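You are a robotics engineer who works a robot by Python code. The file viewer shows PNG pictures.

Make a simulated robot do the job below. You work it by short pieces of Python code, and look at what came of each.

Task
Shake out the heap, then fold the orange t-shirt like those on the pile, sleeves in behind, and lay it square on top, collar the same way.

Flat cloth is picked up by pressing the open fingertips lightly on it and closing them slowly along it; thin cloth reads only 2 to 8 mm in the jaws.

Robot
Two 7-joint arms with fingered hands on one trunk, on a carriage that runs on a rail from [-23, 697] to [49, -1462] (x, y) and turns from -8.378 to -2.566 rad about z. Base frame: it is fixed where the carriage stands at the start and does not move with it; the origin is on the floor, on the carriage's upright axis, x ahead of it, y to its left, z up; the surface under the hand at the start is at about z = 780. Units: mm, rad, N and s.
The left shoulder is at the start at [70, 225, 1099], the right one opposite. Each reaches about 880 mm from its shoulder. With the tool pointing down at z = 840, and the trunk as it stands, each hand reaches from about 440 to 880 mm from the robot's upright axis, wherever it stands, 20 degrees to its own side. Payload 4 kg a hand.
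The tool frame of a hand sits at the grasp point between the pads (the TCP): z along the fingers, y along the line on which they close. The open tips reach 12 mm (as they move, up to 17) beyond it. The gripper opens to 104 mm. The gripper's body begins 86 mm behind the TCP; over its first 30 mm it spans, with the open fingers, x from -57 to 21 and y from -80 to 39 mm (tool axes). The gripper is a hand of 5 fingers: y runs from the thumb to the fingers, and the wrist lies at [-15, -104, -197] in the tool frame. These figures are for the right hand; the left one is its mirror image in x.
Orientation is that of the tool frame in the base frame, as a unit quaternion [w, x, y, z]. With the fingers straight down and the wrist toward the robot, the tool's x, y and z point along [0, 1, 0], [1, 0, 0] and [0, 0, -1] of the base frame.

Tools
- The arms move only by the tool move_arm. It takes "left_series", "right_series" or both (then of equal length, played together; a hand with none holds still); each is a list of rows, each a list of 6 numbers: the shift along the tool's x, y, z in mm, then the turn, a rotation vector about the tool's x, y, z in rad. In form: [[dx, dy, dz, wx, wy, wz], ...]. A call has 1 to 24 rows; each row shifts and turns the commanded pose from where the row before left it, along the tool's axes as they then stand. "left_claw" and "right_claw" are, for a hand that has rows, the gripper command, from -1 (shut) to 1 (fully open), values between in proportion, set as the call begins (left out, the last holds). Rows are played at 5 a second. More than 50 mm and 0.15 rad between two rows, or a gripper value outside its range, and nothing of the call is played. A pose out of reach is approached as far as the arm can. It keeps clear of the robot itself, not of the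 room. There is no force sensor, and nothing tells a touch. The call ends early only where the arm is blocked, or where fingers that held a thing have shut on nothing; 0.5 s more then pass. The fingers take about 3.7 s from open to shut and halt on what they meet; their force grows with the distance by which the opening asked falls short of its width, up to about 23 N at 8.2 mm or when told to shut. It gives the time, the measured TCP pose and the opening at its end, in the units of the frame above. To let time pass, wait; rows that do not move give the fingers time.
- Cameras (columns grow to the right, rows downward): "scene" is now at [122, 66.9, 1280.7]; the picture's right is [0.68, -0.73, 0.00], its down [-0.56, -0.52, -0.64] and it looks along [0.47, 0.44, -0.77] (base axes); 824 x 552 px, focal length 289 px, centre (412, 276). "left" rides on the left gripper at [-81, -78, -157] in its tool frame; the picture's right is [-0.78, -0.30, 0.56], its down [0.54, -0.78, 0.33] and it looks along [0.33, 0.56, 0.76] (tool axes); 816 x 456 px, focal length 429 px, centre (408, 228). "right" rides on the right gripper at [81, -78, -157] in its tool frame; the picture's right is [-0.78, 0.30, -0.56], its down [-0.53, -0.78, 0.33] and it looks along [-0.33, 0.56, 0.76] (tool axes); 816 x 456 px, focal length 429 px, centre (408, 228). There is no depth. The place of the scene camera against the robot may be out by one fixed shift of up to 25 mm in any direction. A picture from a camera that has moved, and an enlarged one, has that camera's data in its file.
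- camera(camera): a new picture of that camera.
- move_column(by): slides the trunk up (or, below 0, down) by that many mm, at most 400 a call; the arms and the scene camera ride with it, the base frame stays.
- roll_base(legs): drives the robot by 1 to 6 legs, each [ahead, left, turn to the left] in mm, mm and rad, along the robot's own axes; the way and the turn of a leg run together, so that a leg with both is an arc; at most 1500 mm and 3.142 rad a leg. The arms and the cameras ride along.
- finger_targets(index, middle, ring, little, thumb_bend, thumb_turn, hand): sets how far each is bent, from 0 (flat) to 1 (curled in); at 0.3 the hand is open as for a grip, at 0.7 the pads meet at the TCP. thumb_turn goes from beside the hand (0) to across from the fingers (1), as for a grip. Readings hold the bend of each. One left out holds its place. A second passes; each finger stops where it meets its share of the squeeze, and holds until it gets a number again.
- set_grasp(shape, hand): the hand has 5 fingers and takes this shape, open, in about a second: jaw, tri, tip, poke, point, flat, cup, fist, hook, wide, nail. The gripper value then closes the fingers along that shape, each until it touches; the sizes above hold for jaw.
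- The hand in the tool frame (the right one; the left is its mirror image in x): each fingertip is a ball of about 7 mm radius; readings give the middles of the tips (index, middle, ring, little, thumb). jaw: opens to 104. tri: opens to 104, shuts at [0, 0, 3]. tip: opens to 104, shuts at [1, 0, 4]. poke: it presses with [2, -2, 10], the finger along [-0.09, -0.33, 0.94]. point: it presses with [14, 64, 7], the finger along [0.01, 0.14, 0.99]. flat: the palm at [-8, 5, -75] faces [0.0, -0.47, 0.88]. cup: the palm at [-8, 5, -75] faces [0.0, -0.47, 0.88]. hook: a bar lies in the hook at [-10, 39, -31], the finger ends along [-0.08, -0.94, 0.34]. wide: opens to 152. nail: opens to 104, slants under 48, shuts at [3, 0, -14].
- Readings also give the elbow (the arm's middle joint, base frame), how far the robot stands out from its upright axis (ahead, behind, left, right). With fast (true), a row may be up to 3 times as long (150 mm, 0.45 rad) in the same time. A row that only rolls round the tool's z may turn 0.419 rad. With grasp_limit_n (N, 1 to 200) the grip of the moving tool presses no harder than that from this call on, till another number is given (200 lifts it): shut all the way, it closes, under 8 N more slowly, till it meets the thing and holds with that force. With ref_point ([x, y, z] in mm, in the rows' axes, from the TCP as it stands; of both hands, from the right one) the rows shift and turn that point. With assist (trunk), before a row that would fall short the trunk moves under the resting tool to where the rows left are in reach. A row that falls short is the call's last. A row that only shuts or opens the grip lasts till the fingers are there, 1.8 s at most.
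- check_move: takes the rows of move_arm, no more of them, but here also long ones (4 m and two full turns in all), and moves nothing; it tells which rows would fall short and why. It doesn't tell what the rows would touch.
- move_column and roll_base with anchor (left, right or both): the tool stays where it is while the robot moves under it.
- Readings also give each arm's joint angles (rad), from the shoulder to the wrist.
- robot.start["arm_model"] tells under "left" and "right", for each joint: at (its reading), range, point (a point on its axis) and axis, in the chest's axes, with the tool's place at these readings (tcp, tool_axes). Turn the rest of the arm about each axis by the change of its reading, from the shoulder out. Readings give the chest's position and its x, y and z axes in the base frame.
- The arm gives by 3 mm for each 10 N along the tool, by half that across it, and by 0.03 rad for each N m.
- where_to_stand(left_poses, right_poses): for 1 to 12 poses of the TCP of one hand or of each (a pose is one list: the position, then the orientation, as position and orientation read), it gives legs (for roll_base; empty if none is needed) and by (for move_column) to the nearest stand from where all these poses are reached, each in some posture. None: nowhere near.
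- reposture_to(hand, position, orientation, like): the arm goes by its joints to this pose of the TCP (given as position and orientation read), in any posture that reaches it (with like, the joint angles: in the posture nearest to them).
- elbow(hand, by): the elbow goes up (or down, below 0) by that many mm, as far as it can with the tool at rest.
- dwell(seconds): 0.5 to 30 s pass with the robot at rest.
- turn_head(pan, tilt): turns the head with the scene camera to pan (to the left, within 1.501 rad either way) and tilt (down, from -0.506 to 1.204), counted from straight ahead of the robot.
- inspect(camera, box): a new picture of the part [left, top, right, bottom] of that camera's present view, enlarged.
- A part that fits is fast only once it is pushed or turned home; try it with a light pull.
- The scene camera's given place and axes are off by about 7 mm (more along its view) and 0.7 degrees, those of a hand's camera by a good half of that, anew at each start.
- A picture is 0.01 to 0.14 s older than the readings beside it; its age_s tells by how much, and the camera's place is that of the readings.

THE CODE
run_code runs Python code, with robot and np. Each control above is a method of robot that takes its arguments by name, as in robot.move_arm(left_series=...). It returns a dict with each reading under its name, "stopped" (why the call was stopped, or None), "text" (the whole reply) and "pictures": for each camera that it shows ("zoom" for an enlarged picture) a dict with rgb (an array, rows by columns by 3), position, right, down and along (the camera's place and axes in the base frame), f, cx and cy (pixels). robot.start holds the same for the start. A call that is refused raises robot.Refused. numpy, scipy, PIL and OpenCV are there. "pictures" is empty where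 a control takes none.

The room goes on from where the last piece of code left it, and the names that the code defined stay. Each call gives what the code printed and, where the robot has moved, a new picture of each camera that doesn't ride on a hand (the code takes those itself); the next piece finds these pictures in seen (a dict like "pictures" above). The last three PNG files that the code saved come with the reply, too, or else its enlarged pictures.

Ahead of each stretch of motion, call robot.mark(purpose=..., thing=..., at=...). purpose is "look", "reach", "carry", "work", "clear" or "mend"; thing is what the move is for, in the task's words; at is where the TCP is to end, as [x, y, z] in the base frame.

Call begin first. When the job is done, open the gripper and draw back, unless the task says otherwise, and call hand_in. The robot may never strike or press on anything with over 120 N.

Request:
begin()

```text
The code runs in /workdir/runs/start0.
time: 0.0
left_position: [385.2, 514.9, 1078.2]
left_orientation: [0.001, 0.707, 0.707, 0.001]
left_grip_width: 103.5
left_shape: jaw
left_bend: [0.3, 0.3, 0.3, 0.3, 0.3, 0.97]
left_fingertips: [[-5.6, 58.4, 3.6], [11.3, 59.0, 3.0], [28.8, 60.1, 0.2], [42.9, 57.2, -19.7], [-0.2, -59.7, 1.7]]
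left_joint angles: [-0.307, 1.353, 1.105, 1.925, 1.499, -1.742, 0.161]
left_elbow: [62.0, 561.0, 1043.0]
right_position: [614.6, -2.0, 1015.2]
right_orientation: [0.0, 0.707, 0.707, 0.0]
right_grip_width: 103.7
right_shape: jaw
right_bend: [0.3, 0.3, 0.3, 0.3, 0.3, 0.97]
right_fingertips: [[6.2, 58.7, 3.2], [-11.5, 58.6, 3.3], [-28.1, 58.7, 0.2], [-43.3, 57.0, -19.2], [-0.2, -59.6, 2.0]]
right_joint angles: [1.569, 0.274, -1.227, 1.55, -2.197, 1.674, -2.011]
right_elbow: [402.0, -299.0, 1105.0]
trunk travel left (down, up): [-594.0, 346.0]
robot x, y, heading: [3.6, 2.2, 0.001]
stands out: [690.0, 230.0, 920.0, 1690.0]
chest position: [0.0, 0.0, 1099.0]
chest axes: [[1.0, 0.0, 0.0], [0.0, 1.0, 0.0], [0.0, 0.0, 1.0]]
head pan, tilt: [0.749, 0.873]
at 0 s; pictures: scene
```

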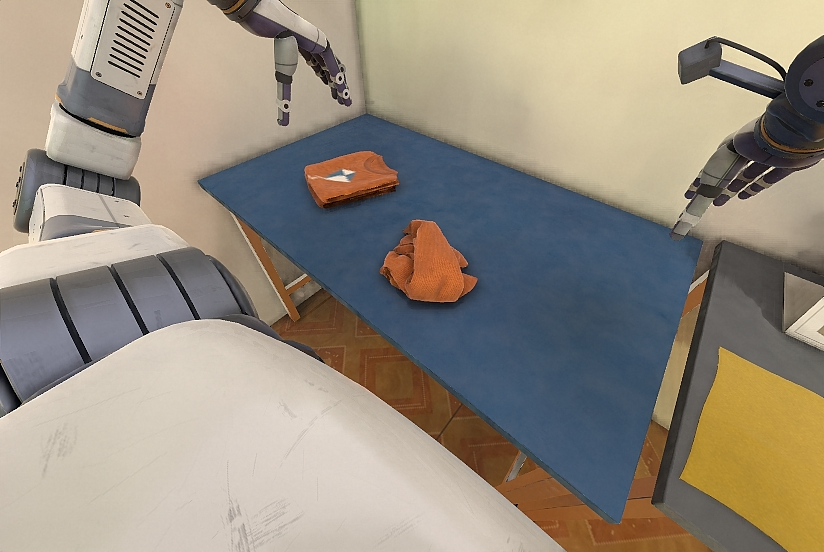

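```python
import json
print({k:(v if k not in('pictures','arm_model','text') else '...') for k,v in robot.start.items()})
print(robot.start['arm_model'])
from PIL import Image
def save(p,name):
    Image.fromarray(p['rgb']).save(name)
p=robot.start['pictures']['scene']
print({k:v for k,v in p.items() if k!='rgb'})
z=robot.inspect(camera='scene',box=[280,130,430,230]); save(z['pictures']['zoom'],'pile.png')
print({k:v for k,v in z['pictures']['zoom'].items() if k!='rgb'})
l=robot.camera(camera='left'); save(l['pictures']['left'],'l.png')
r=robot.camera(camera='right'); save(r['pictures']['right'],'r.png')
```

```text
{'stopped': None, 'text': '...', 'time': 0.0, 'left_position': [385.2, 514.9, 1078.2], 'left_orientation': [0.001, 0.707, 0.707, 0.001], 'left_grip_width': 103.5, 'left_shape': 'jaw', 'left_bend': [0.3, 0.3, 0.3, 0.3, 0.3, 0.97], 'left_fingertips': [[-5.6, 58.4, 3.6], [11.3, 59.0, 3.0], [28.8, 60.1, 0.2], [42.9, 57.2, -19.7], [-0.2, -59.7, 1.7]], 'left_joint angles': [-0.307, 1.353, 1.105, 1.925, 1.499, -1.742, 0.161], 'left_elbow': [62.0, 561.0, 1043.0], 'right_position': [614.6, -2.0, 1015.2], 'right_orientation': [0.0, 0.707, 0.707, 0.0], 'right_grip_width': 103.7, 'right_shape': 'jaw', 'right_bend': [0.3, 0.3, 0.3, 0.3, 0.3, 0.97], 'right_fingertips': [[6.2, 58.7, 3.2], [-11.5, 58.6, 3.3], [-28.1, 58.7, 0.2], [-43.3, 57.0, -19.2], [-0.2, -59.6, 2.0]], 'right_joint angles': [1.569, 0.274, -1.227, 1.55, -2.197, 1.674, -2.011], 'right_elbow': [402.0, -299.0, 1105.0], 'trunk travel left (down, up)': [-594.0, 346.0], 'robot x, y, heading': [3.6, 2.2, 0.001], 'stands out': [690.0, 230.0, 920.0, 1690.0], 'chest position': [0.0, 0.0, 1099.0], 'chest axes': [[1.0, 0.0, 0.0], [0.0, 1.0, 0.0], [0.0, 0.0, 1.0]], 'head pan, tilt': [0.749, 0.873], 'pictures': '...', 'arm_model':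 '...'}
{'left': {'at': [-0.30718, 1.3528, 1.10392, 1.92562, 1.49976, -1.74271, 0.16057], 'range': [[-1.15192, 2.96706], [-0.40143, 2.56563], [-2.56563, 2.56563], [0.03491, 2.51327], [-2.86234, 2.86234], [-2.00713, 2.00713], [-3.00197, 3.00197]], 'point': [[70.0, 155.0, 0.0], [70.0, 225.0, 0.0], [63.3, 324.6, -21.0], [61.6, 560.8, -56.2], [134.0, 564.3, 18.9], [280.3, 529.8, 176.2], [313.5, 529.9, 132.4]], 'axis': [[0.0, -1.0, 0.0], [0.9532, 0.0, -0.3024], [0.0654, -0.9763, 0.2061], [0.7183, -0.0973, -0.6889], [-0.6722, 0.1582, -0.7233], [-0.1279, -0.987, -0.097], [-0.6036, -0.0002, 0.7973]], 'slides': [False, False, False, False, False, False, False], 'tcp': [385.2, 514.9, -20.8], 'tool_axes': [[0.0004, 1.0, 0.0005], [1.0, -0.0004, 0.0022], [0.0022, 0.0005, -1.0]]}, 'right': {'at': [1.56835, 0.27489, -1.22679, 1.54915, -2.19737, 1.6729, -2.01079], 'range': [[-1.15192, 2.96706], [-0.40143, 2.56563], [-2.56563, 2.56563], [0.03491, 2.51327], [-2.86234, 2.86234], [-2.00713, 2.00713], [-3.00197, 3.00197]], 'point': [[70.0, -155.0, 0.0], [70.0, -225.0, 0.0], [168.2, -252.7, -0.2], [402.3, -299.2, 6.0], [449.9, -212.8, 40.2], [510.2, -17.0, 113.5], [543.2, -17.0, 69.5]], 'axis': [[0.0, -1.0, 0.0], [-0.0024, 0.0, -1.0], [0.9625, -0.2714, -0.0023], [-0.0893, -0.3246, 0.9416], [0.2771, 0.9, 0.3366], [-0.7226, 0.4261, -0.5443], [0.6017, 0.0002, -0.7987]], 'slides': [False, False, False, False, False, False, False], 'tcp': [614.6, -2.0, -83.8], 'tool_axes': [[0.0, 1.0, 0.0002], [1.0, 0.0, -0.0001], [-0.0001, 0.0002, -1.0]]}}
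{'position': array([ 122. ,   66.9, 1280.7]), 'right': array([ 0.681 , -0.7323,  0.    ]), 'down': array([-0.5613, -0.5219, -0.6424]), 'along': array([ 0.4704,  0.4374, -0.7664]), 'f': 288.9, 'cx': 412.0, 'cy': 276.0, 'age_s': 0.075}
{'position': array([ 122. ,   66.9, 1280.7]), 'right': array([ 0.681 , -0.7323,  0.    ]), 'down': array([-0.5613, -0.5219, -0.6424]), 'along': array([ 0.4704,  0.4374, -0.7664]), 'f': 1587.0, 'cx': 725.1, 'cy': 803.4, 'age_s': 0.075}
at 0 s; pictures: pile.png, l.png, r.png
```

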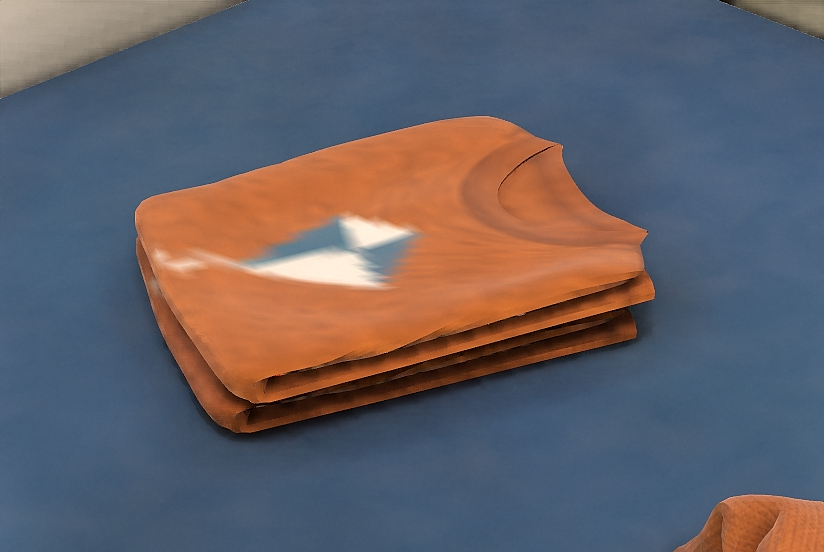

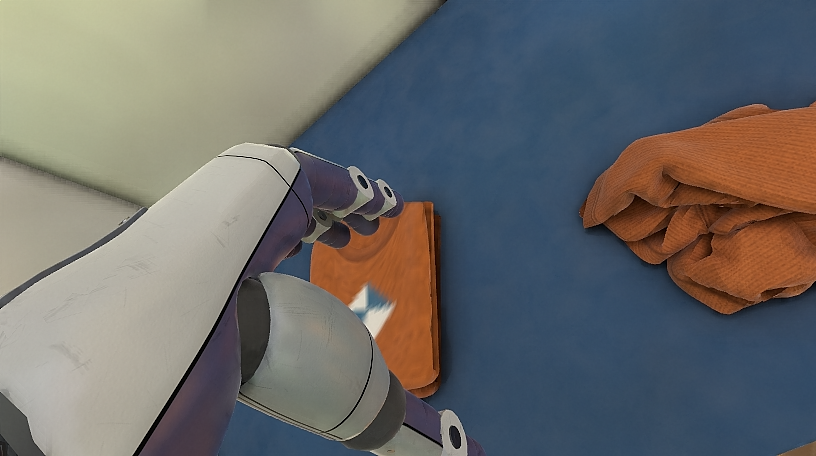

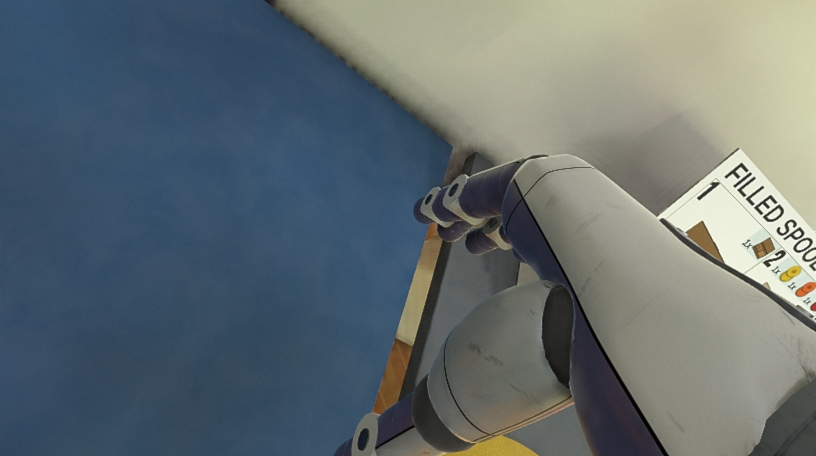

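```python
np.set_printoptions(precision=1,suppress=True,linewidth=160)
def ray(p,u,v):
    d=np.array(p['along'])+np.array(p['right'])*(u-p['cx'])/p['f']+np.array(p['down'])*(v-p['cy'])/p['f']
    return np.array(p['position'],float),d/np.linalg.norm(d)
def onz(p,u,v,z=780):
    o,d=ray(p,u,v); return o+d*(z-o[2])/d[2]
def proj(p,X):
    d=np.array(X,float)-p['position']; zz=d@p['along']
    return np.array([p['cx']+p['f']*(d@p['right'])/zz,p['cy']+p['f']*(d@p['down'])/zz])
def tri(*obs):
    A=np.zeros((3,3));b=np.zeros(3);R=[]
    for p,u,v in obs:
        o,d=ray(p,u,v);M=np.eye(3)-np.outer(d,d);A+=M;b+=M@o;R.append((M,o))
    X=np.linalg.solve(A,b);return X,[round(float(np.linalg.norm(M@(X-o))),1) for M,o in R]
S0=p;L0=l['pictures']['left'];R0=r['pictures']['right'];Z0=z['pictures']['zoom']
for n,uv in dict(nl=(198,181),fl=(366,113),fr=(702,240),nr=(619,517),heap=(428,265),h1=(380,270),h2=(478,281),h3=(445,303),h4=(425,222)).items(): print(n,onz(S0,*uv))
print('fr tri',tri((S0,702,240),(R0,453,147)))
for n,uv in dict(a=(137,205),b=(250,402),c=(643,268),d=(490,116),e=(562,145),f=(647,232)).items(): print(n,onz(Z0,*uv,810))
print(tri((Z0,643,250),(L0,433,203)))
print(tri((Z0,357,249),(L0,366,300)))
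z=robot.inspect(camera='scene',box=[365,205,495,315]); save(z['pictures']['zoom'],'a.png')
z=robot.inspect(camera='left',box=[560,80,816,330]); save(z['pictures']['zoom'],'b.png')
z=robot.inspect(camera='left',box=[280,180,480,410]); save(z['pictures']['zoom'],'c.png')
```

```text
nl [ 257.8 1105.4  780. ]
fl [ 963.2 1118.6  780. ]
fr [1014.9 -102.8  780. ]
nr [ 310.4 -134.1  780. ]
heap [479.3 348.1 780. ]
h1 [392.4 418.9 780. ]
h2 [518.9 235.  780. ]
h3 [422.3 251.7 780. ]
h4 [591.4 455.8 780. ]
fr tri (array([930.5, -87.8, 828.3]), [1.3, 1.3])
a [507.9 880.1 810. ]
b [440.4 681.6 810. ]
c [656.8 624.7 810. ]
d [712.7 811.2 810. ]
e [718.3 753.5 810. ]
f [684.1 648.7 810. ]
(array([582.6, 552.8, 878.8]), [5.1, 5.1])
(array([526.8, 684.6, 856.8]), [6.2, 6.2])
at 0 s; pictures: a.png, b.png, c.png
```

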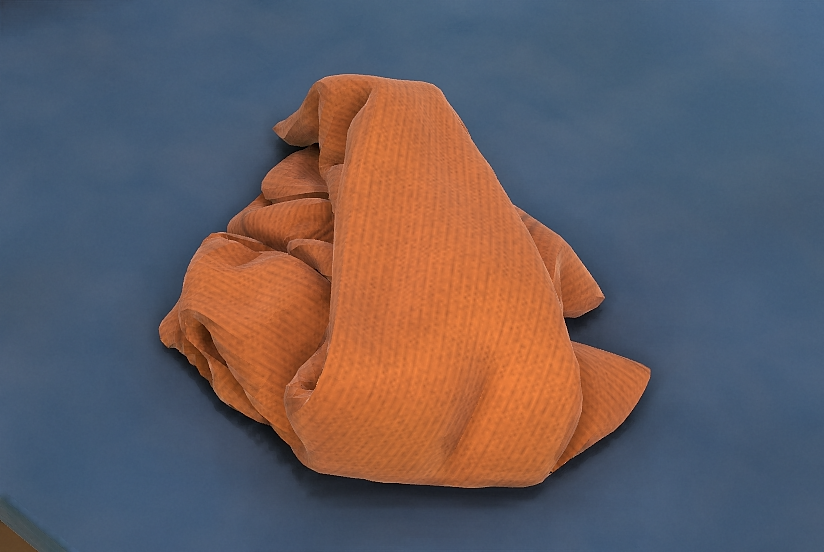

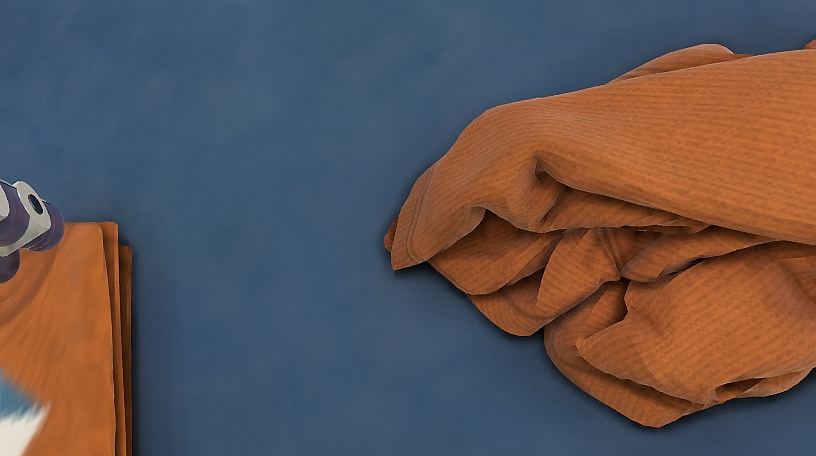

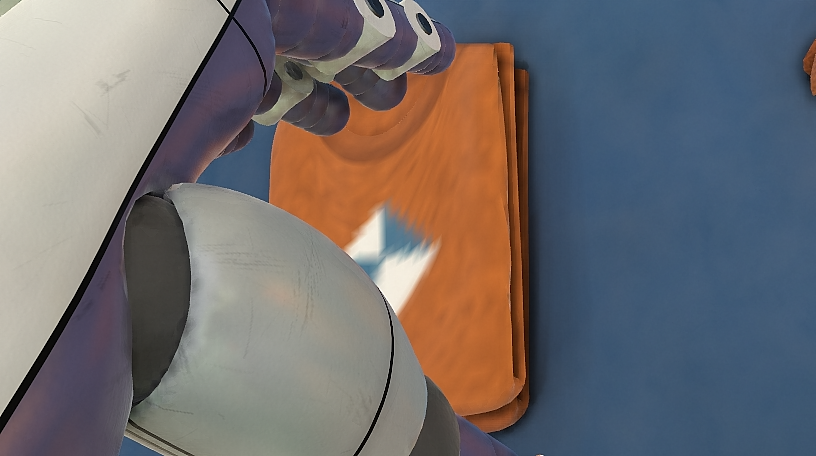

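```python
from scipy.spatial.transform import Rotation as Rot
def Rq(q): return Rot.from_quat([q[1],q[2],q[3],q[0]]).as_matrix()
def tips(st,h):
    return np.array(st[h+'_position'])+np.array(st[h+'_fingertips'])@Rq(st[h+'_orientation']).T
import cv2
def mark(p,pts,col=(0,255,0),r=3):
    im=p['rgb'].copy()
    for X in pts:
        u,v=proj(p,X); cv2.circle(im,(int(round(u)),int(round(v))),r,col,1)
    return im
st=robot.start
za=robot.inspect(camera='scene',box=[250,40,380,140])['pictures']['zoom']
zb=robot.inspect(camera='scene',box=[650,150,800,260])['pictures']['zoom']
Image.fromarray(mark(za,tips(st,'left'),r=6)).save('a.png')
Image.fromarray(mark(zb,tips(st,'right'),r=6)).save('b.png')
Image.fromarray(np.vstack([mark(L0,tips(st,'left'),r=6),mark(R0,tips(st,'right'),r=6)])).save('c.png')
print([proj(za,X) for X in tips(st,'left')],[proj(zb,X) for X in tips(st,'right')])
print(za['f'],zb['f'])
```

```text
[array([614.4, 417.1]), array([581.7, 399.8]), array([548.6, 374.6]), array([501.4, 297.1]), array([273.8, 531.9])] [array([236.4, 287.6]), array([304.9, 313. ]), array([380.4, 328.5]), array([503. , 298.4]), array([164.6, 497.7])]
1594.7 1449.7
at 0 s; pictures: a.png, b.png, c.png
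```

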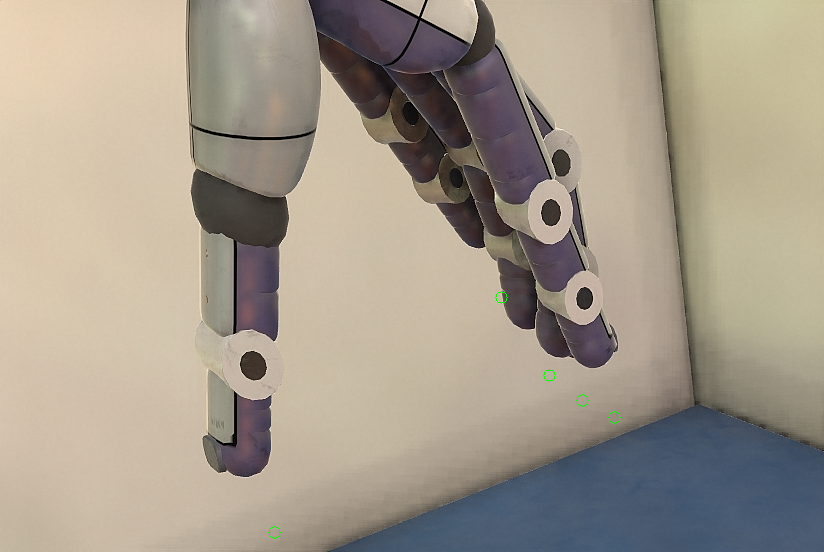

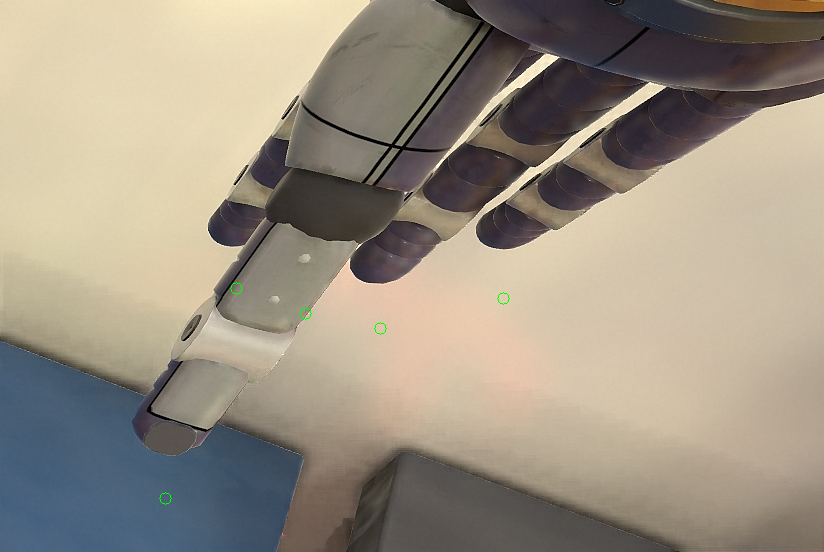

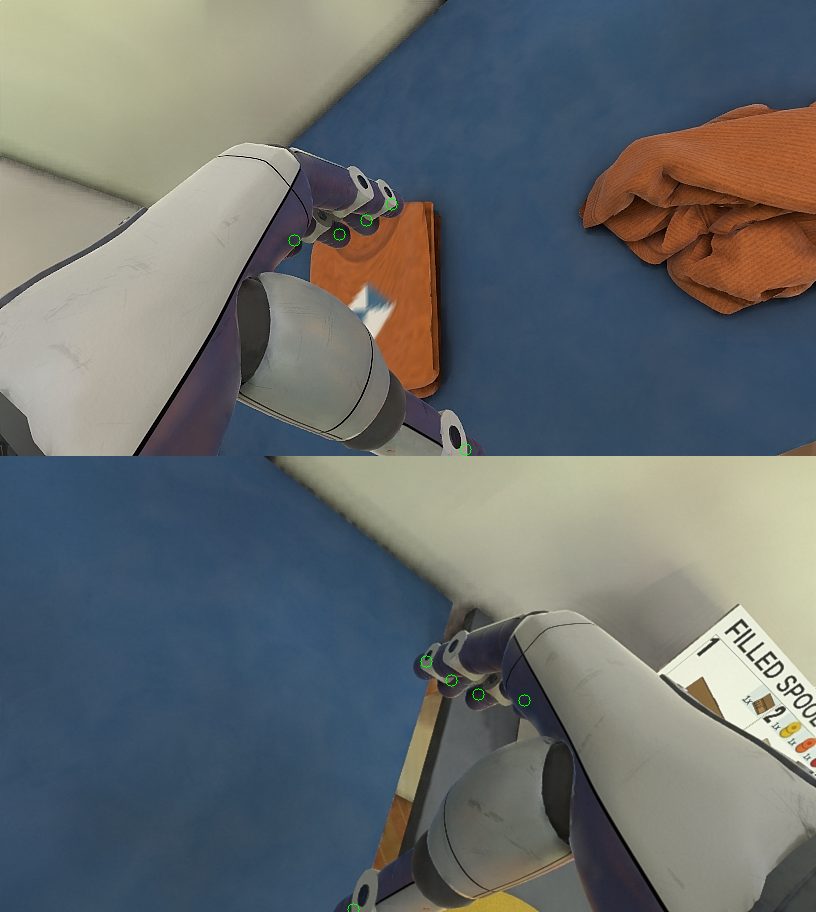

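```python
from scipy.optimize import least_squares
tl=tips(st,'left');tr=tips(st,'right')
obs=[(za,tl[0],(593,345)),(za,tl[1],(557,335)),(za,tl[2],(522,308)),(za,tl[4],(247,452)),(zb,tr[0],(232,224)),(zb,tr[2],(378,258)),(zb,tr[3],(502,225)),(zb,tr[4],(167,428))]
def corr(p,x):
    q=dict(p); A=np.array([p['right'],p['down'],p['along']]).T
    A2=A@Rot.from_rotvec(x[3:6]).as_matrix()
    q['right'],q['down'],q['along']=A2.T
    q['position']=np.array(p['position'])+x[:3]
    return q
def res(x):
    r=[(proj(corr(p,x),X)-uv)/3 for p,X,uv in obs]
    return np.concatenate(r+[x[:3]/15,x[3:]/0.008])
f=least_squares(res,np.zeros(6));print(f.x[:3],f.x[3:]*57.3,res(f.x)*3)
xs=f.x
zl=robot.inspect(camera='left',box=[280,160,440,270])['pictures']['zoom']
zr=robot.inspect(camera='right',box=[390,160,550,270])['pictures']['zoom']
Image.fromarray(mark(zl,tl,r=6)).save('a.png');Image.fromarray(mark(zr,tr,r=6)).save('b.png')
print([proj(zl,X) for X in tl],[proj(zr,X) for X in tr],zl['f'])
print('fr tri',tri((corr(zb,xs),304,456),(R0,453,147)))
print(tri((corr(Z0,xs),357,249),(L0,366,300)))
```

```text
[ -6.4  -6.8 -17.1] [0.1 0.5 0.1] [-1.   2.9  1.8 -3.7  3.2 -1.5 -3.3  3.2  1.3 -1.6  0.4  2.8  0.1  1.6 -1.7 -3.7 -1.3 -1.4 -3.4  0.5  3.   0.9]
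[array([537.9, 180.7]), array([433.6, 248.2]), array([318.9, 306.5]), array([132.9, 333.5]), array([ 843.3, 1197.1])] [array([225.5, 186.7]), array([329.7, 263.7]), array([439.5, 323.7]), array([630.8, 349.9]), array([ -75.6, 1213.5])] 1780.3
fr tri (array([ 995.4, -117.2,  773.3]), [1.0, 1.0])
(array([553.7, 714.7, 811.5]), [6.5, 6.5])
at 0 s; pictures: a.png, b.png
```

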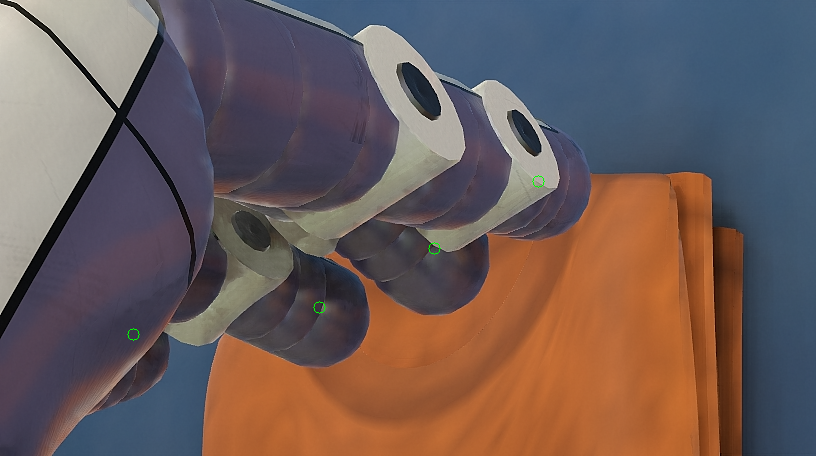

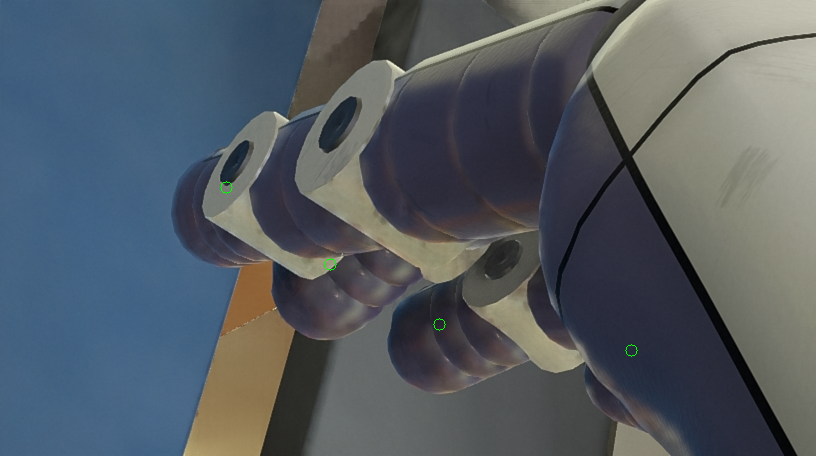

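```python
# scene correction kept in the camera's own axes
A0=np.array([S0['right'],S0['down'],S0['along']]).T
xs_cam=np.r_[A0.T@xs[:3],xs[3:]]
def cs(p):
    q=dict(p); A=np.array([p['right'],p['down'],p['along']]).T
    A2=A@Rot.from_rotvec(xs_cam[3:6]).as_matrix()
    q['right'],q['down'],q['along']=A2.T
    q['position']=np.array(p['position'])+xs[:3]
    return q
def show(st):
    for k in ['time','stopped','left_position','left_orientation','left_grip_width','right_position','right_orientation','right_grip_width','left_joint angles','right_joint angles','left_elbow','right_elbow','robot x, y, heading','chest position']:
        print(k,st.get(k))
robot.mark(purpose='reach',thing='the heap',at=[606,250,1015])
st=robot.roll_base(legs=[[-8,250,0]])
st=robot.turn_head(pan=0.0,tilt=0.95)
show(st)
S1=cs(robot.camera(camera='scene')['pictures']['scene'])
R1=robot.camera(camera='right')['pictures']['right'];L1=robot.camera(camera='left')['pictures']['left']
save(R1,'r.png');save(L1,'l.png')
print({k:v for k,v in S1.items() if k!='rgb'})
```

```text
time 3.8
stopped None
left_position [377.3, 760.6, 1078.2]
left_orientation [0.001, 0.708, 0.706, 0.001]
left_grip_width 103.5
right_position [606.4, 243.6, 1015.2]
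right_orientation [0.0, 0.707, 0.707, 0.0]
right_grip_width 103.7
left_joint angles [-0.307, 1.353, 1.105, 1.925, 1.499, -1.742, 0.161]
right_joint angles [1.569, 0.274, -1.227, 1.55, -2.197, 1.674, -2.011]
left_elbow [54.0, 807.0, 1043.0]
right_elbow [394.0, -53.0, 1105.0]
robot x, y, heading [-9.2, 247.2, 0.004]
chest position [-8.2, 245.9, 1099.0]
{'position': array([ 127.4,  239.1, 1256.3]), 'right': array([-0., -1.,  0.]), 'down': array([-0.8,  0. , -0.6]), 'along': array([ 0.6, -0. , -0.8]), 'f': 288.9, 'cx': 412.0, 'cy': 276.0, 'age_s': 0.094}
at 4 s; pictures: scene, r.png, l.png
```

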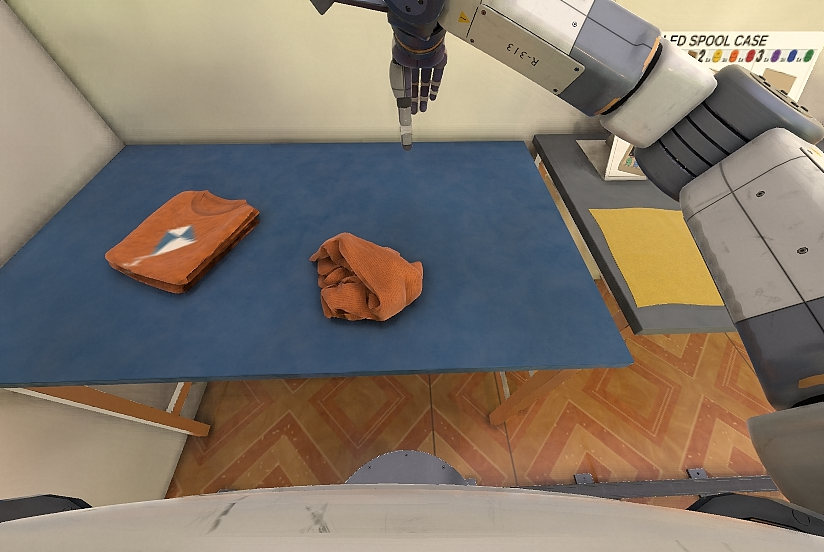

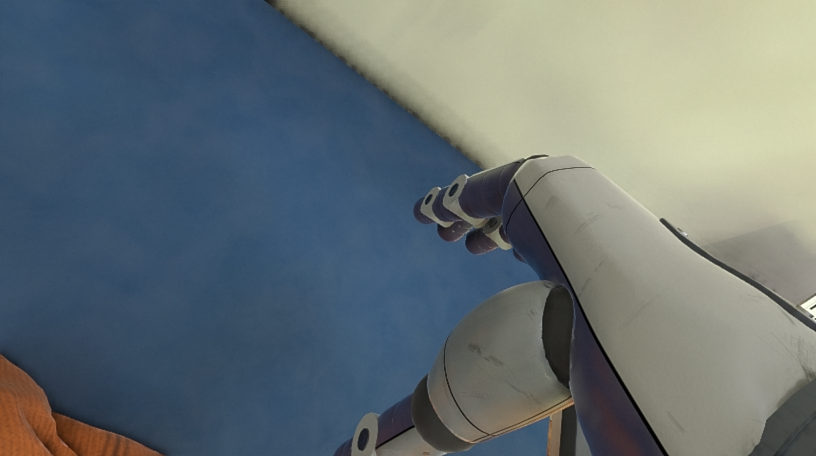

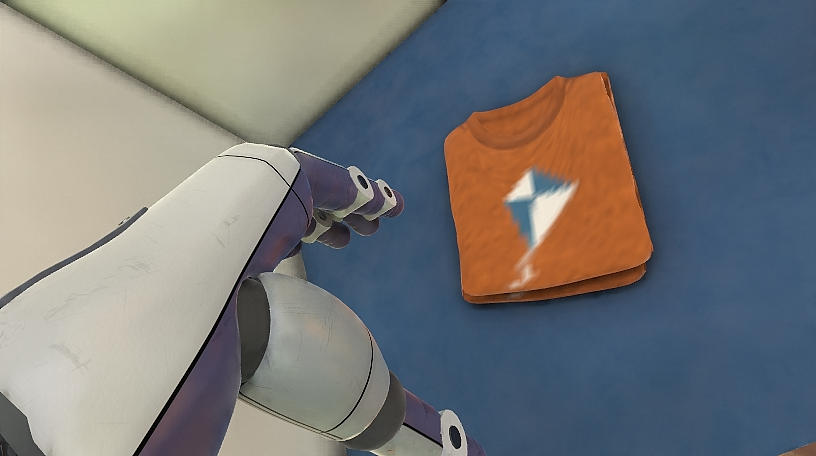

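```python
np.set_printoptions(precision=2,suppress=True,linewidth=160)
def zoom(cam,box,name=None):
    p=robot.inspect(camera=cam,box=[int(b) for b in box])['pictures']['zoom']
    if cam=='scene': p=cs(p)
    if name: save(p,name)
    return p
ZL1=zoom('left',[400,50,700,320],'a.png')
ZS1=zoom('scene',[290,220,440,330],'b.png')
ZP1=zoom('scene',[95,180,275,300],'c.png')
print(tri((L0,366,300),(L1,533,195)))
print(tri((L0,433,203),(L1,606,72)))
print('table corner',tri((corr(S0,xs),366,113),(S1,125,145),(L1,290,147)))
print('fr',tri((corr(zb,xs),304,456),(S1,524,141),(R0,453,147)))
print('nr',tri((corr(S0,xs),619,517),(S1,633,362)))
```

```text
(array([555.82, 712.47, 810.44]), [4.5, 4.5])
(array([630.6 , 577.21, 810.26]), [1.6, 1.6])
table corner (array([ 904.93, 1030.29,  807.36]), [7.4, 6.1, 7.2])
fr (array([ 996.63, -118.29,  771.3 ]), [1.7, 2.1, 1.2])
nr (array([ 293.83, -135.22,  781.99]), [3.8, 3.8])
at 4 s; pictures: a.png, b.png, c.png
```

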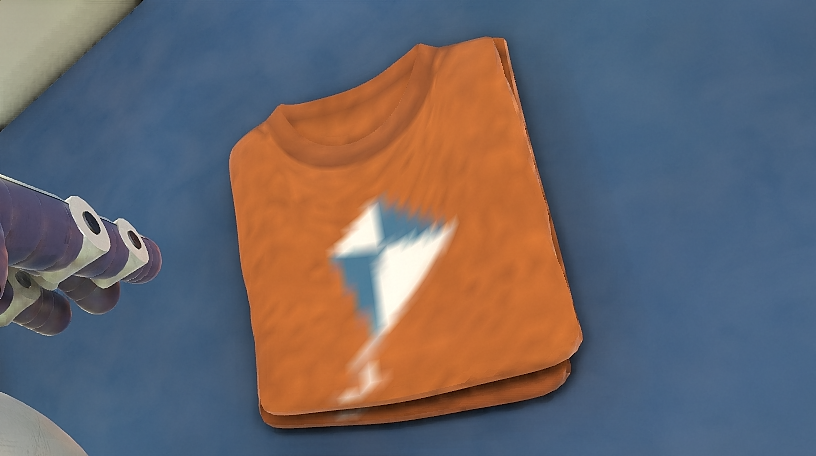

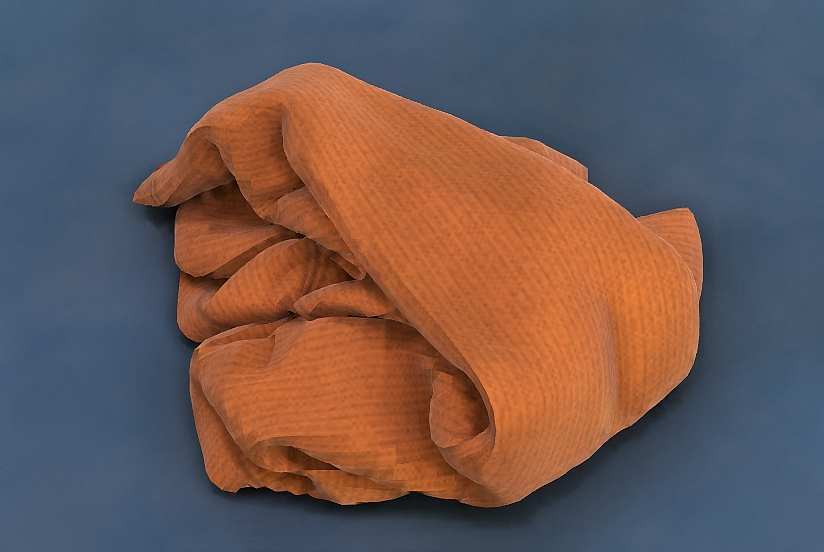

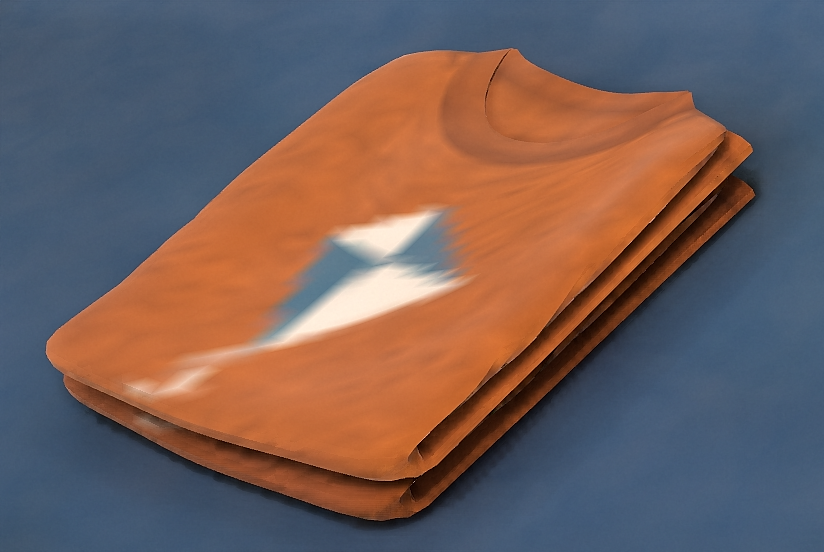

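```python
def ortho(p,z,xr=(280,1000),yr=(-140,900),s=1.0,grid=50,name=None):
    xs_=np.arange(xr[1],xr[0],-1/s);ys_=np.arange(yr[1],yr[0],-1/s)
    X,Y=np.meshgrid(xs_,ys_,indexing='ij')
    D=np.stack([X,Y,np.full_like(X,z)],-1)-p['position']
    zz=D@p['along'];u=p['cx']+p['f']*(D@p['right'])/zz;v=p['cy']+p['f']*(D@p['down'])/zz
    u[zz<=0]=-10
    im=cv2.remap(p['rgb'],(u-0.5).astype('f4'),(v-0.5).astype('f4'),cv2.INTER_CUBIC)
    if grid:
        ov=im.copy()
        for x in range(int(np.ceil(xr[0]/grid))*grid,int(xr[1]),grid):
            r_=int((xr[1]-x)*s);cv2.line(ov,(0,r_),(im.shape[1],r_),(255,255,255),1);cv2.putText(im,str(x),(2,r_-2),0,0.4,(255,255,0),1);cv2.putText(ov,str(x),(2,r_-2),0,0.4,(255,255,0),1)
        for y in range(int(np.ceil(yr[0]/grid))*grid,int(yr[1]),grid):
            c=int((yr[1]-y)*s);cv2.line(ov,(c,0),(c,im.shape[0]),(255,255,255),1);cv2.putText(im,str(y),(c+2,12),0,0.4,(255,255,0),1);cv2.putText(ov,str(y),(c+2,12),0,0.4,(255,255,0),1)
        im=cv2.addWeighted(im,0.75,ov,0.25,0)
    if name: Image.fromarray(im).save(name)
    return im
a=ortho(ZL1,810,(380,760),(530,900),2);b=ortho(ZP1,810,(380,760),(530,900),2)
Image.fromarray(np.hstack([a,b])).save('a.png')
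ortho(S1,777,name='b.png')
for nm,ul,us in [('collarL',(281,104),(513,48)),('collarR',(420,44),(691,92)),('kite',(382,247),(386,259)),('shR',(491,38),(724,129))]:
    print(nm,tri((ZL1,*ul),(ZP1,*us)))
```

```text
collarL (array([695.98, 718.68, 817.15]), [1.6, 1.6])
collarR (array([664.89, 618.2 , 814.06]), [1.4, 1.4])
kite (array([541.83, 710.96, 820.55]), [0.3, 0.3])
shR (array([626.29, 585.64, 822.92]), [1.0, 1.0])
at 4 s; pictures: a.png, b.png
```

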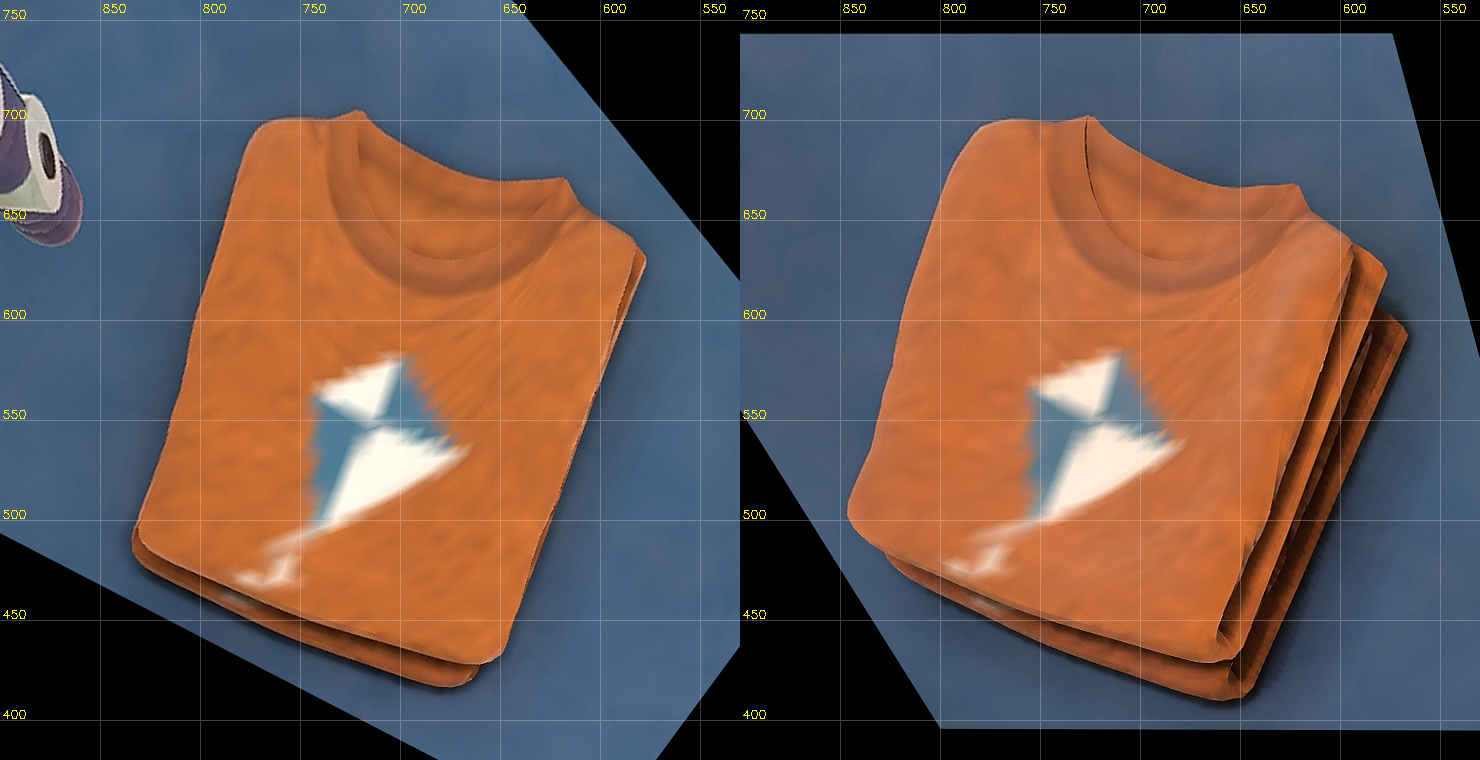

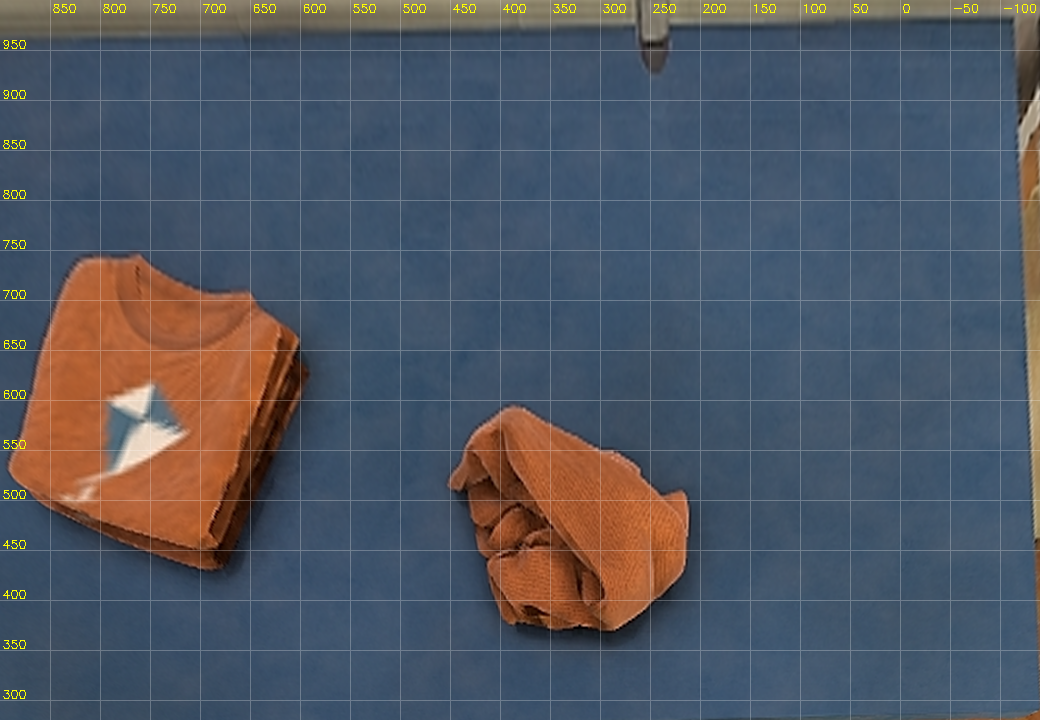

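```python
from scipy.interpolate import PchipInterpolator, CubicSpline
from scipy.spatial.transform import Slerp, RotationSpline
RB=np.array([[0,1,0],[1,0,0],[0,0,-1.]]).T
def Rd(yaw=0,pitch=0,roll=0):
    "degrees; pitch>0: fingers point ahead; roll>0: fingers point to the left"
    return Rot.from_euler('z',yaw,degrees=True).as_matrix()@Rot.from_euler('y',-pitch,degrees=True).as_matrix()@Rot.from_euler('x',roll,degrees=True).as_matrix()@RB
def qof(R):
    q=Rot.from_matrix(R).as_quat(); return [float(q[3]),float(q[0]),float(q[1]),float(q[2])]
AM=robot.start['arm_model']
def fk(h,q):
    m=AM[h];R=np.eye(3);t=np.zeros(3);pts=[]
    for a,pt,q0,qi in zip(m['axis'],m['point'],m['at'],q):
        a=np.array(a)/np.linalg.norm(a);pt=np.array(pt);pts.append(R@pt+t)
        Ri=Rot.from_rotvec(a*(qi-q0)).as_matrix()
        t=R@(pt-Ri@pt)+t;R=R@Ri
    return R@np.array(m['tcp'])+t,R@np.array(m['tool_axes']).T,pts
def ik(h,p,R,q0,chest,head=0.):
    Rc=Rot.from_euler('z',head).as_matrix();pl=Rc.T@(np.array(p,float)-chest);Rl=Rc.T@R
    rg=np.array(AM[h]['range']);q0=np.clip(q0,rg[:,0]+.06,rg[:,1]-.06)
    def r(q):
        a,b,_=fk(h,q);return np.r_[a-pl,200*Rot.from_matrix(Rl.T@b).as_rotvec(),0.3*(q-q0)]
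    f=least_squares(r,q0,bounds=(rg[:,0]+.05,rg[:,1]-.05),max_nfev=40)
    return f.x,np.linalg.norm(r(f.x)[:6])
cmd={}
def sync(s,hands=('left','right')):
    for h in hands: cmd[h]=(np.array(s[h+'_position'],float),Rq(s[h+'_orientation']))
sync(st)
def torows(h,P,Rs,start=None):
    p,R=start or cmd[h];rows=[]
    for p2,R2 in zip(P,Rs):
        rows.append([float(x) for x in np.r_[R.T@(p2-p),Rot.from_matrix(R.T@R2).as_rotvec()]]);p,R=p2,R2
    return rows
def curve(h,wps,ts=None):
    P=[cmd[h][0]];Rs=[cmd[h][1]]
    for w in wps:
        P.append(np.array(w[0],float));Rs.append(Rs[-1] if w[1] is None else w[1])
    P=np.array(P);RR=Rot.from_matrix(np.array(Rs))
    d=np.maximum(np.linalg.norm(np.diff(P,axis=0),axis=1)/50,(RR[:-1].inv()*RR[1:]).magnitude()/0.15)+1e-3
    t=np.r_[0,np.cumsum(d)]/d.sum() if ts is None else np.r_[0,ts]
    fp=PchipInterpolator(t,P) if len(P)>2 else (lambda s:P[0]+np.outer(s,P[1]-P[0]))
    fr=Slerp(t,RR)
    return lambda s:(fp(s),fr(np.clip(s,0,1)).as_matrix())
def plan(left=None,right=None,v=45,w=0.14,n=None,ts=None,ease=0.35):
    cv={h:curve(h,x,ts) for h,x in (('left',left),('right',right)) if x}
    for N in range(n or 1,200):
        s=np.arange(1,N+1)/N; s=s-ease*np.sin(2*np.pi*s)/(2*np.pi); s[-1]=1
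        out={h:c(s) for h,c in cv.items()}
        rows={h:np.array(torows(h,*o)) for h,o in out.items()}
        if all(np.linalg.norm(r[:,:3],axis=1).max()<=v and np.linalg.norm(r[:,3:],axis=1).max()<=w for r in rows.values()): return out
def play(out,lc=None,rc=None,**kw):
    global st
    N=len(next(iter(out.values()))[0]);k=int(np.ceil(N/24));m=int(np.ceil(N/k))
    for i in range(0,N,m):
        a={}
        for h,(P,Rs) in out.items(): a[h+'_series']=torows(h,P[i:i+m],Rs[i:i+m])
        if lc is not None:a['left_claw']=lc
        if rc is not None:a['right_claw']=rc
        st=robot.move_arm(**a,**kw)
        for h,(P,Rs) in out.items(): j=min(i+m,N)-1;cmd[h]=(P[j].copy(),Rs[j].copy())
        err={h:np.array(st[h+'_position'])-cmd[h][0] for h in out}
        if st['stopped'] or max(np.linalg.norm(e) for e in err.values())>12:
            print('STOP',st['stopped'],err,st['text'][:600]);sync(st,list(out));raise RuntimeError('stopped')
    for h in out: print(h,st[h+'_position'],'err',err[h],'ang %.3f'%Rot.from_matrix(cmd[h][1].T@Rq(st[h+'_orientation'])).magnitude(),'grip',st[h+'_grip_width'],'rows',N,'chest z',st['chest position'][2],'t',st['time'])
    return st
def go(left=None,right=None,lc=None,rc=None,v=45,w=0.14,n=None,ts=None,ease=0.35,**kw):
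    return play(plan(left,right,v,w,n,ts,ease),lc,rc,**kw)
def chk(left=None,right=None,ts=None):
    out=plan(left,right,v=90,w=0.3,ts=ts,ease=0)
    r=robot.check_move(**{h+'_series':torows(h,*o)[:24] for h,o in out.items()})
    print(r['text'][:900])
import time;t0=time.time()
for cz in (1099,1250,1400):
    s=''
    for x in (300,350,400,500,700,750,800,850,900):
        q,e=ik('left',[x,150,785],Rd(0),np.array(st['left_joint angles']),np.array([0,0,cz]))
        s+=' %d:%.0f'%(x,e)
    print(cz,s)
print(time.time()-t0)
```

```text
1099  300:64 350:33 400:0 500:20 700:98 750:128 800:160 850:195 900:231
1250  300:0 350:0 400:0 500:0 700:0 750:0 800:18 850:57 900:98
1400  300:0 350:0 400:0 500:0 700:12 750:48 800:86 850:124 900:164
1.8364474773406982
at 4 s; pictures: none, as the robot has not moved
```

```python
robot.mark(purpose='reach',thing='a corner of the orange t-shirt',at=[490,455,920])
st=robot.move_column(by=150);sync(st)
chk(left=[([490,455,920],Rd(15))],right=[([520,20,1130],Rd(0,15))])
chk(left=[([490,455,920],Rd(15)),([520,440,790],Rd(30))])
```

```text
every row is in reach
left fingertips at the last pose, as now bent (base frame): [[548.0, 464.0, 918.0], [544.0, 481.0, 917.0], [541.0, 498.0, 921.0], [534.0, 511.0, 940.0], [433.0, 440.0, 919.0]]
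right fingertips at the last pose, as now bent (base frame): [[577.0, 25.0, 1143.0], [578.0, 8.0, 1142.0], [577.0, -9.0, 1146.0], [570.0, -24.0, 1164.0], [464.0, 19.0, 1114.0]]
left hand would fall short: row 7, 8 (row 7: joint 1, 2 at its end (1 is at the shoulder); short by 52.0 mm and 0.105 rad; another posture of the arm reaches the last pose; with assist the robot looks for a place from which the rows are in reach)
left fingertips at the last pose, as now bent (base frame): [[573.0, 464.0, 788.0], [565.0, 479.0, 787.0], [558.0, 494.0, 791.0], [548.0, 506.0, 810.0], [469.0, 410.0, 789.0]]
at 6 s; pictures: scene
```

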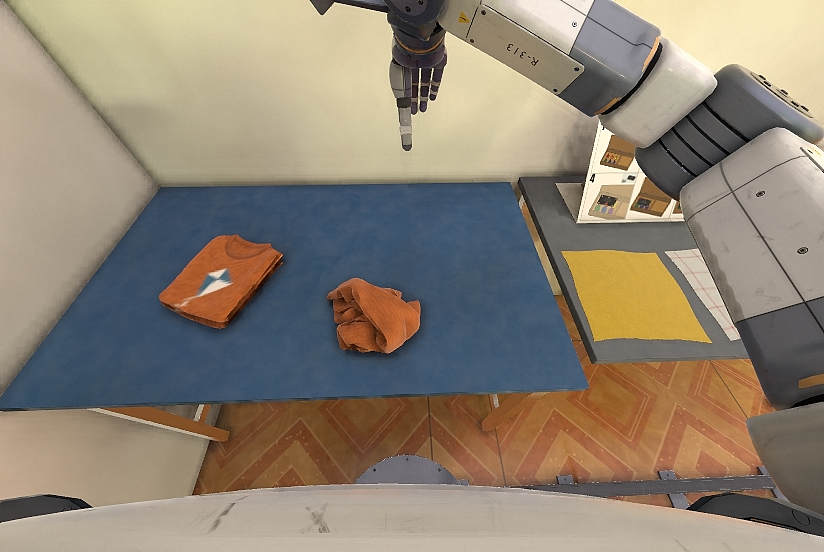

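```python
def ikc(h,p,R,q0,chest,head=0.):
    "IK that keeps the joints off their ends"
    Rc=Rot.from_euler('z',head).as_matrix();pl=Rc.T@(np.array(p,float)-chest);Rl=Rc.T@R
    rg=np.array(AM[h]['range']);q0=np.clip(q0,rg[:,0]+.06,rg[:,1]-.06);mid=rg.mean(1);hw=(rg[:,1]-rg[:,0])/2
    def r(q):
        a,b,_=fk(h,q);return np.r_[a-pl,200*Rot.from_matrix(Rl.T@b).as_rotvec(),3*((q-mid)/hw)**3,0.5*(q[1]-0.6)]
    f=least_squares(r,q0,bounds=(rg[:,0]+.03,rg[:,1]-.03),max_nfev=60)
    return f.x,np.linalg.norm(r(f.x)[:6])
ch=np.array(st['chest position'])
for h,sg in (('left',1),('right',-1)):
  for nm,q0 in (('A',[0.8,0.6,-0.5,1.5,1.0,-1.5,0.8]),('B',[0.8,0.6,-0.5,1.5,-2.2,1.5,-2.0])):
    print(h,nm)
    for p_,R_ in [([520,150*sg,785],Rd(0)),([520,150*sg,785],Rd(45*sg)),([520,150*sg,785],Rd(-60*sg)),([520,150*sg,785],Rd(-110*sg)),([360,150*sg,785],Rd(0)),([360,150*sg,785],Rd(-80*sg)),([740,50*sg,785],Rd(0)),([700,50*sg,785],Rd(-70*sg)),([560,170*sg,1350],Rd(0,50)),([560,170*sg,1350],Rd(0,20))]:
        q,e=ikc(h,np.array(p_)+[ch[0],ch[1],0],R_,np.array(q0),ch);print('  ',p_,q,'%.0f'%e,fk(h,q)[2][3].round())
```

```text
left A
   [520, 150, 785] [ 0.51  0.64 -1.04  1.81  0.2  -1.18  1.06] 0 [ 217.  415. -241.]
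   [520, 150, 785] [ 0.28  0.17 -0.62  1.67 -0.34 -1.67  1.32] 0 [ 179.  271. -319.]
   [520, 150, 785] [ 0.58  0.72 -0.95  1.59  1.16 -0.87 -0.48] 0 [ 226.  436. -217.]
   [520, 150, 785] [ 0.86  0.57 -1.15  1.21  1.69 -1.27 -1.53] 0 [ 298.  395. -187.]
   [360, 150, 785] [-0.05  0.67 -0.8   2.22 -0.14 -1.3   1.03] 0 [  69.  426. -275.]
   [360, 150, 785] [ 0.33  0.94 -0.95  1.99  1.19 -0.86 -0.68] 0 [ 150.  491. -198.]
   [740, 50, 785] [ 1.05  0.01 -1.27  0.57  0.58 -0.77  0.81] 0 [ 368.  210. -164.]
   [700, 50, 785] [ 1.11 -0.05 -0.87  0.15  1.48 -0.96 -1.37] 5 [ 379.  191. -139.]
   [560, 170, 1350] [ 1.48  0.82 -0.9   2.28  0.44 -1.57  1.08] 0 [314. 463.  -9.]
   [560, 170, 1350] [ 2.15  0.82 -1.47  1.92  1.24 -1.47  1.1 ] 0 [275. 460. 137.]
left B
   [520, 150, 785] [ 1.04  0.72 -1.73  1.81 -2.82  1.06 -1.61] 0 [ 299.  435. -138.]
   [520, 150, 785] [ 1.31  0.42 -2.07  1.67 -2.43  1.44 -0.76] 0 [375. 348. -90.]
   [520, 150, 785] [ 1.6   0.56 -2.54  1.6  -2.33 -0.03 -2.4 ] 0 [364. 396.  -7.]
   [520, 150, 785] [ 1.5   0.5  -2.54  1.3  -2.83 -0.63 -2.54] 63 [371. 379. -39.]
   [360, 150, 785] [ 1.49  0.42 -2.54  2.2  -2.83  1.3  -0.79] 21 [382. 355. -41.]
   [360, 150, 785] [ 1.55  0.8  -2.51  1.99 -2.48  0.1  -2.74] 0 [315. 460. -23.]
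   [740, 50, 785] [ 1.2   0.01 -1.83  0.56 -2.15  0.65 -2.15] 0 [ 386.  210. -127.]
   [700, 50, 785] [ 1.33  0.06 -2.54  0.52 -2.83 -0.65 -1.71] 27 [396. 235. -97.]
   [560, 170, 1350] [ 2.06  0.95 -1.55  2.28 -2.58  1.37 -1.71] 0 [258. 491. 100.]
   [560, 170, 1350] [ 2.22  0.82 -1.56  1.92 -1.88  1.43 -2.03] 0 [266. 460. 149.]
right A
   [520, -150, 785] [ 0.51  0.64 -1.04  1.81  0.2  -1.18  1.06] 0 [ 217. -416. -241.]
   [520, -150, 785] [ 0.28  0.17 -0.62  1.67 -0.34 -1.67  1.32] 0 [ 179. -271. -319.]
   [520, -150, 785] [ 0.58  0.72 -0.95  1.6   1.16 -0.87 -0.48] 0 [ 226. -436. -217.]
   [520, -150, 785] [ 0.86  0.58 -1.15  1.21  1.69 -1.27 -1.53] 0 [ 298. -395. -187.]
   [360, -150, 785] [-0.06  0.67 -0.79  2.22 -0.14 -1.3   1.02] 0 [  67. -424. -276.]
   [360, -150, 785] [ 0.33  0.94 -0.95  1.99  1.19 -0.85 -0.68] 0 [ 150. -491. -197.]
   [740, -50, 785] [ 1.05  0.01 -1.27  0.57  0.58 -0.77  0.81] 0 [ 368. -210. -164.]
   [700, -50, 785] [ 1.11 -0.05 -0.86  0.15  1.47 -0.96 -1.37] 5 [ 379. -192. -139.]
   [560, -170, 1350] [ 1.47  0.82 -0.89  2.28  0.44 -1.57  1.07] 0 [ 314. -462.  -11.]
   [560, -170, 1350] [ 2.15  0.82 -1.47  1.92  1.24 -1.47  1.1 ] 0 [ 275. -460.  137.]
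right B
   [520, -150, 785] [ 1.04  0.72 -1.73  1.81 -2.81  1.06 -1.61] 0 [ 299. -435. -138.]
   [520, -150, 785] [ 1.31  0.42 -2.07  1.67 -2.43  1.44 -0.76] 0 [ 375. -348.  -90.]
   [520, -150, 785] [ 1.6   0.56 -2.54  1.6  -2.33 -0.03 -2.4 ] 0 [ 364. -396.   -6.]
   [520, -150, 785] [ 1.5   0.5  -2.54  1.3  -2.83 -0.63 -2.54] 63 [ 371. -379.  -39.]
   [360, -150, 785] [ 1.49  0.42 -2.54  2.2  -2.83  1.3  -0.79] 21 [ 382. -355.  -41.]
   [360, -150, 785] [ 1.55  0.8  -2.51  1.99 -2.48  0.1  -2.74] 0 [ 315. -460.  -22.]
   [740, -50, 785] [ 1.2   0.01 -1.83  0.56 -2.15  0.65 -2.15] 0 [ 386. -210. -127.]
   [700, -50, 785] [ 1.33  0.06 -2.54  0.52 -2.83 -0.65 -1.71] 27 [ 396. -235.  -97.]
   [560, -170, 1350] [ 2.06  0.95 -1.55  2.28 -2.58  1.37 -1.71] 0 [ 258. -491.  100.]
   [560, -170, 1350] [ 2.22  0.82 -1.56  1.92 -1.88  1.43 -2.03] 0 [ 266. -460.  149.]
at 6 s; pictures: none, as the robot has not moved
```

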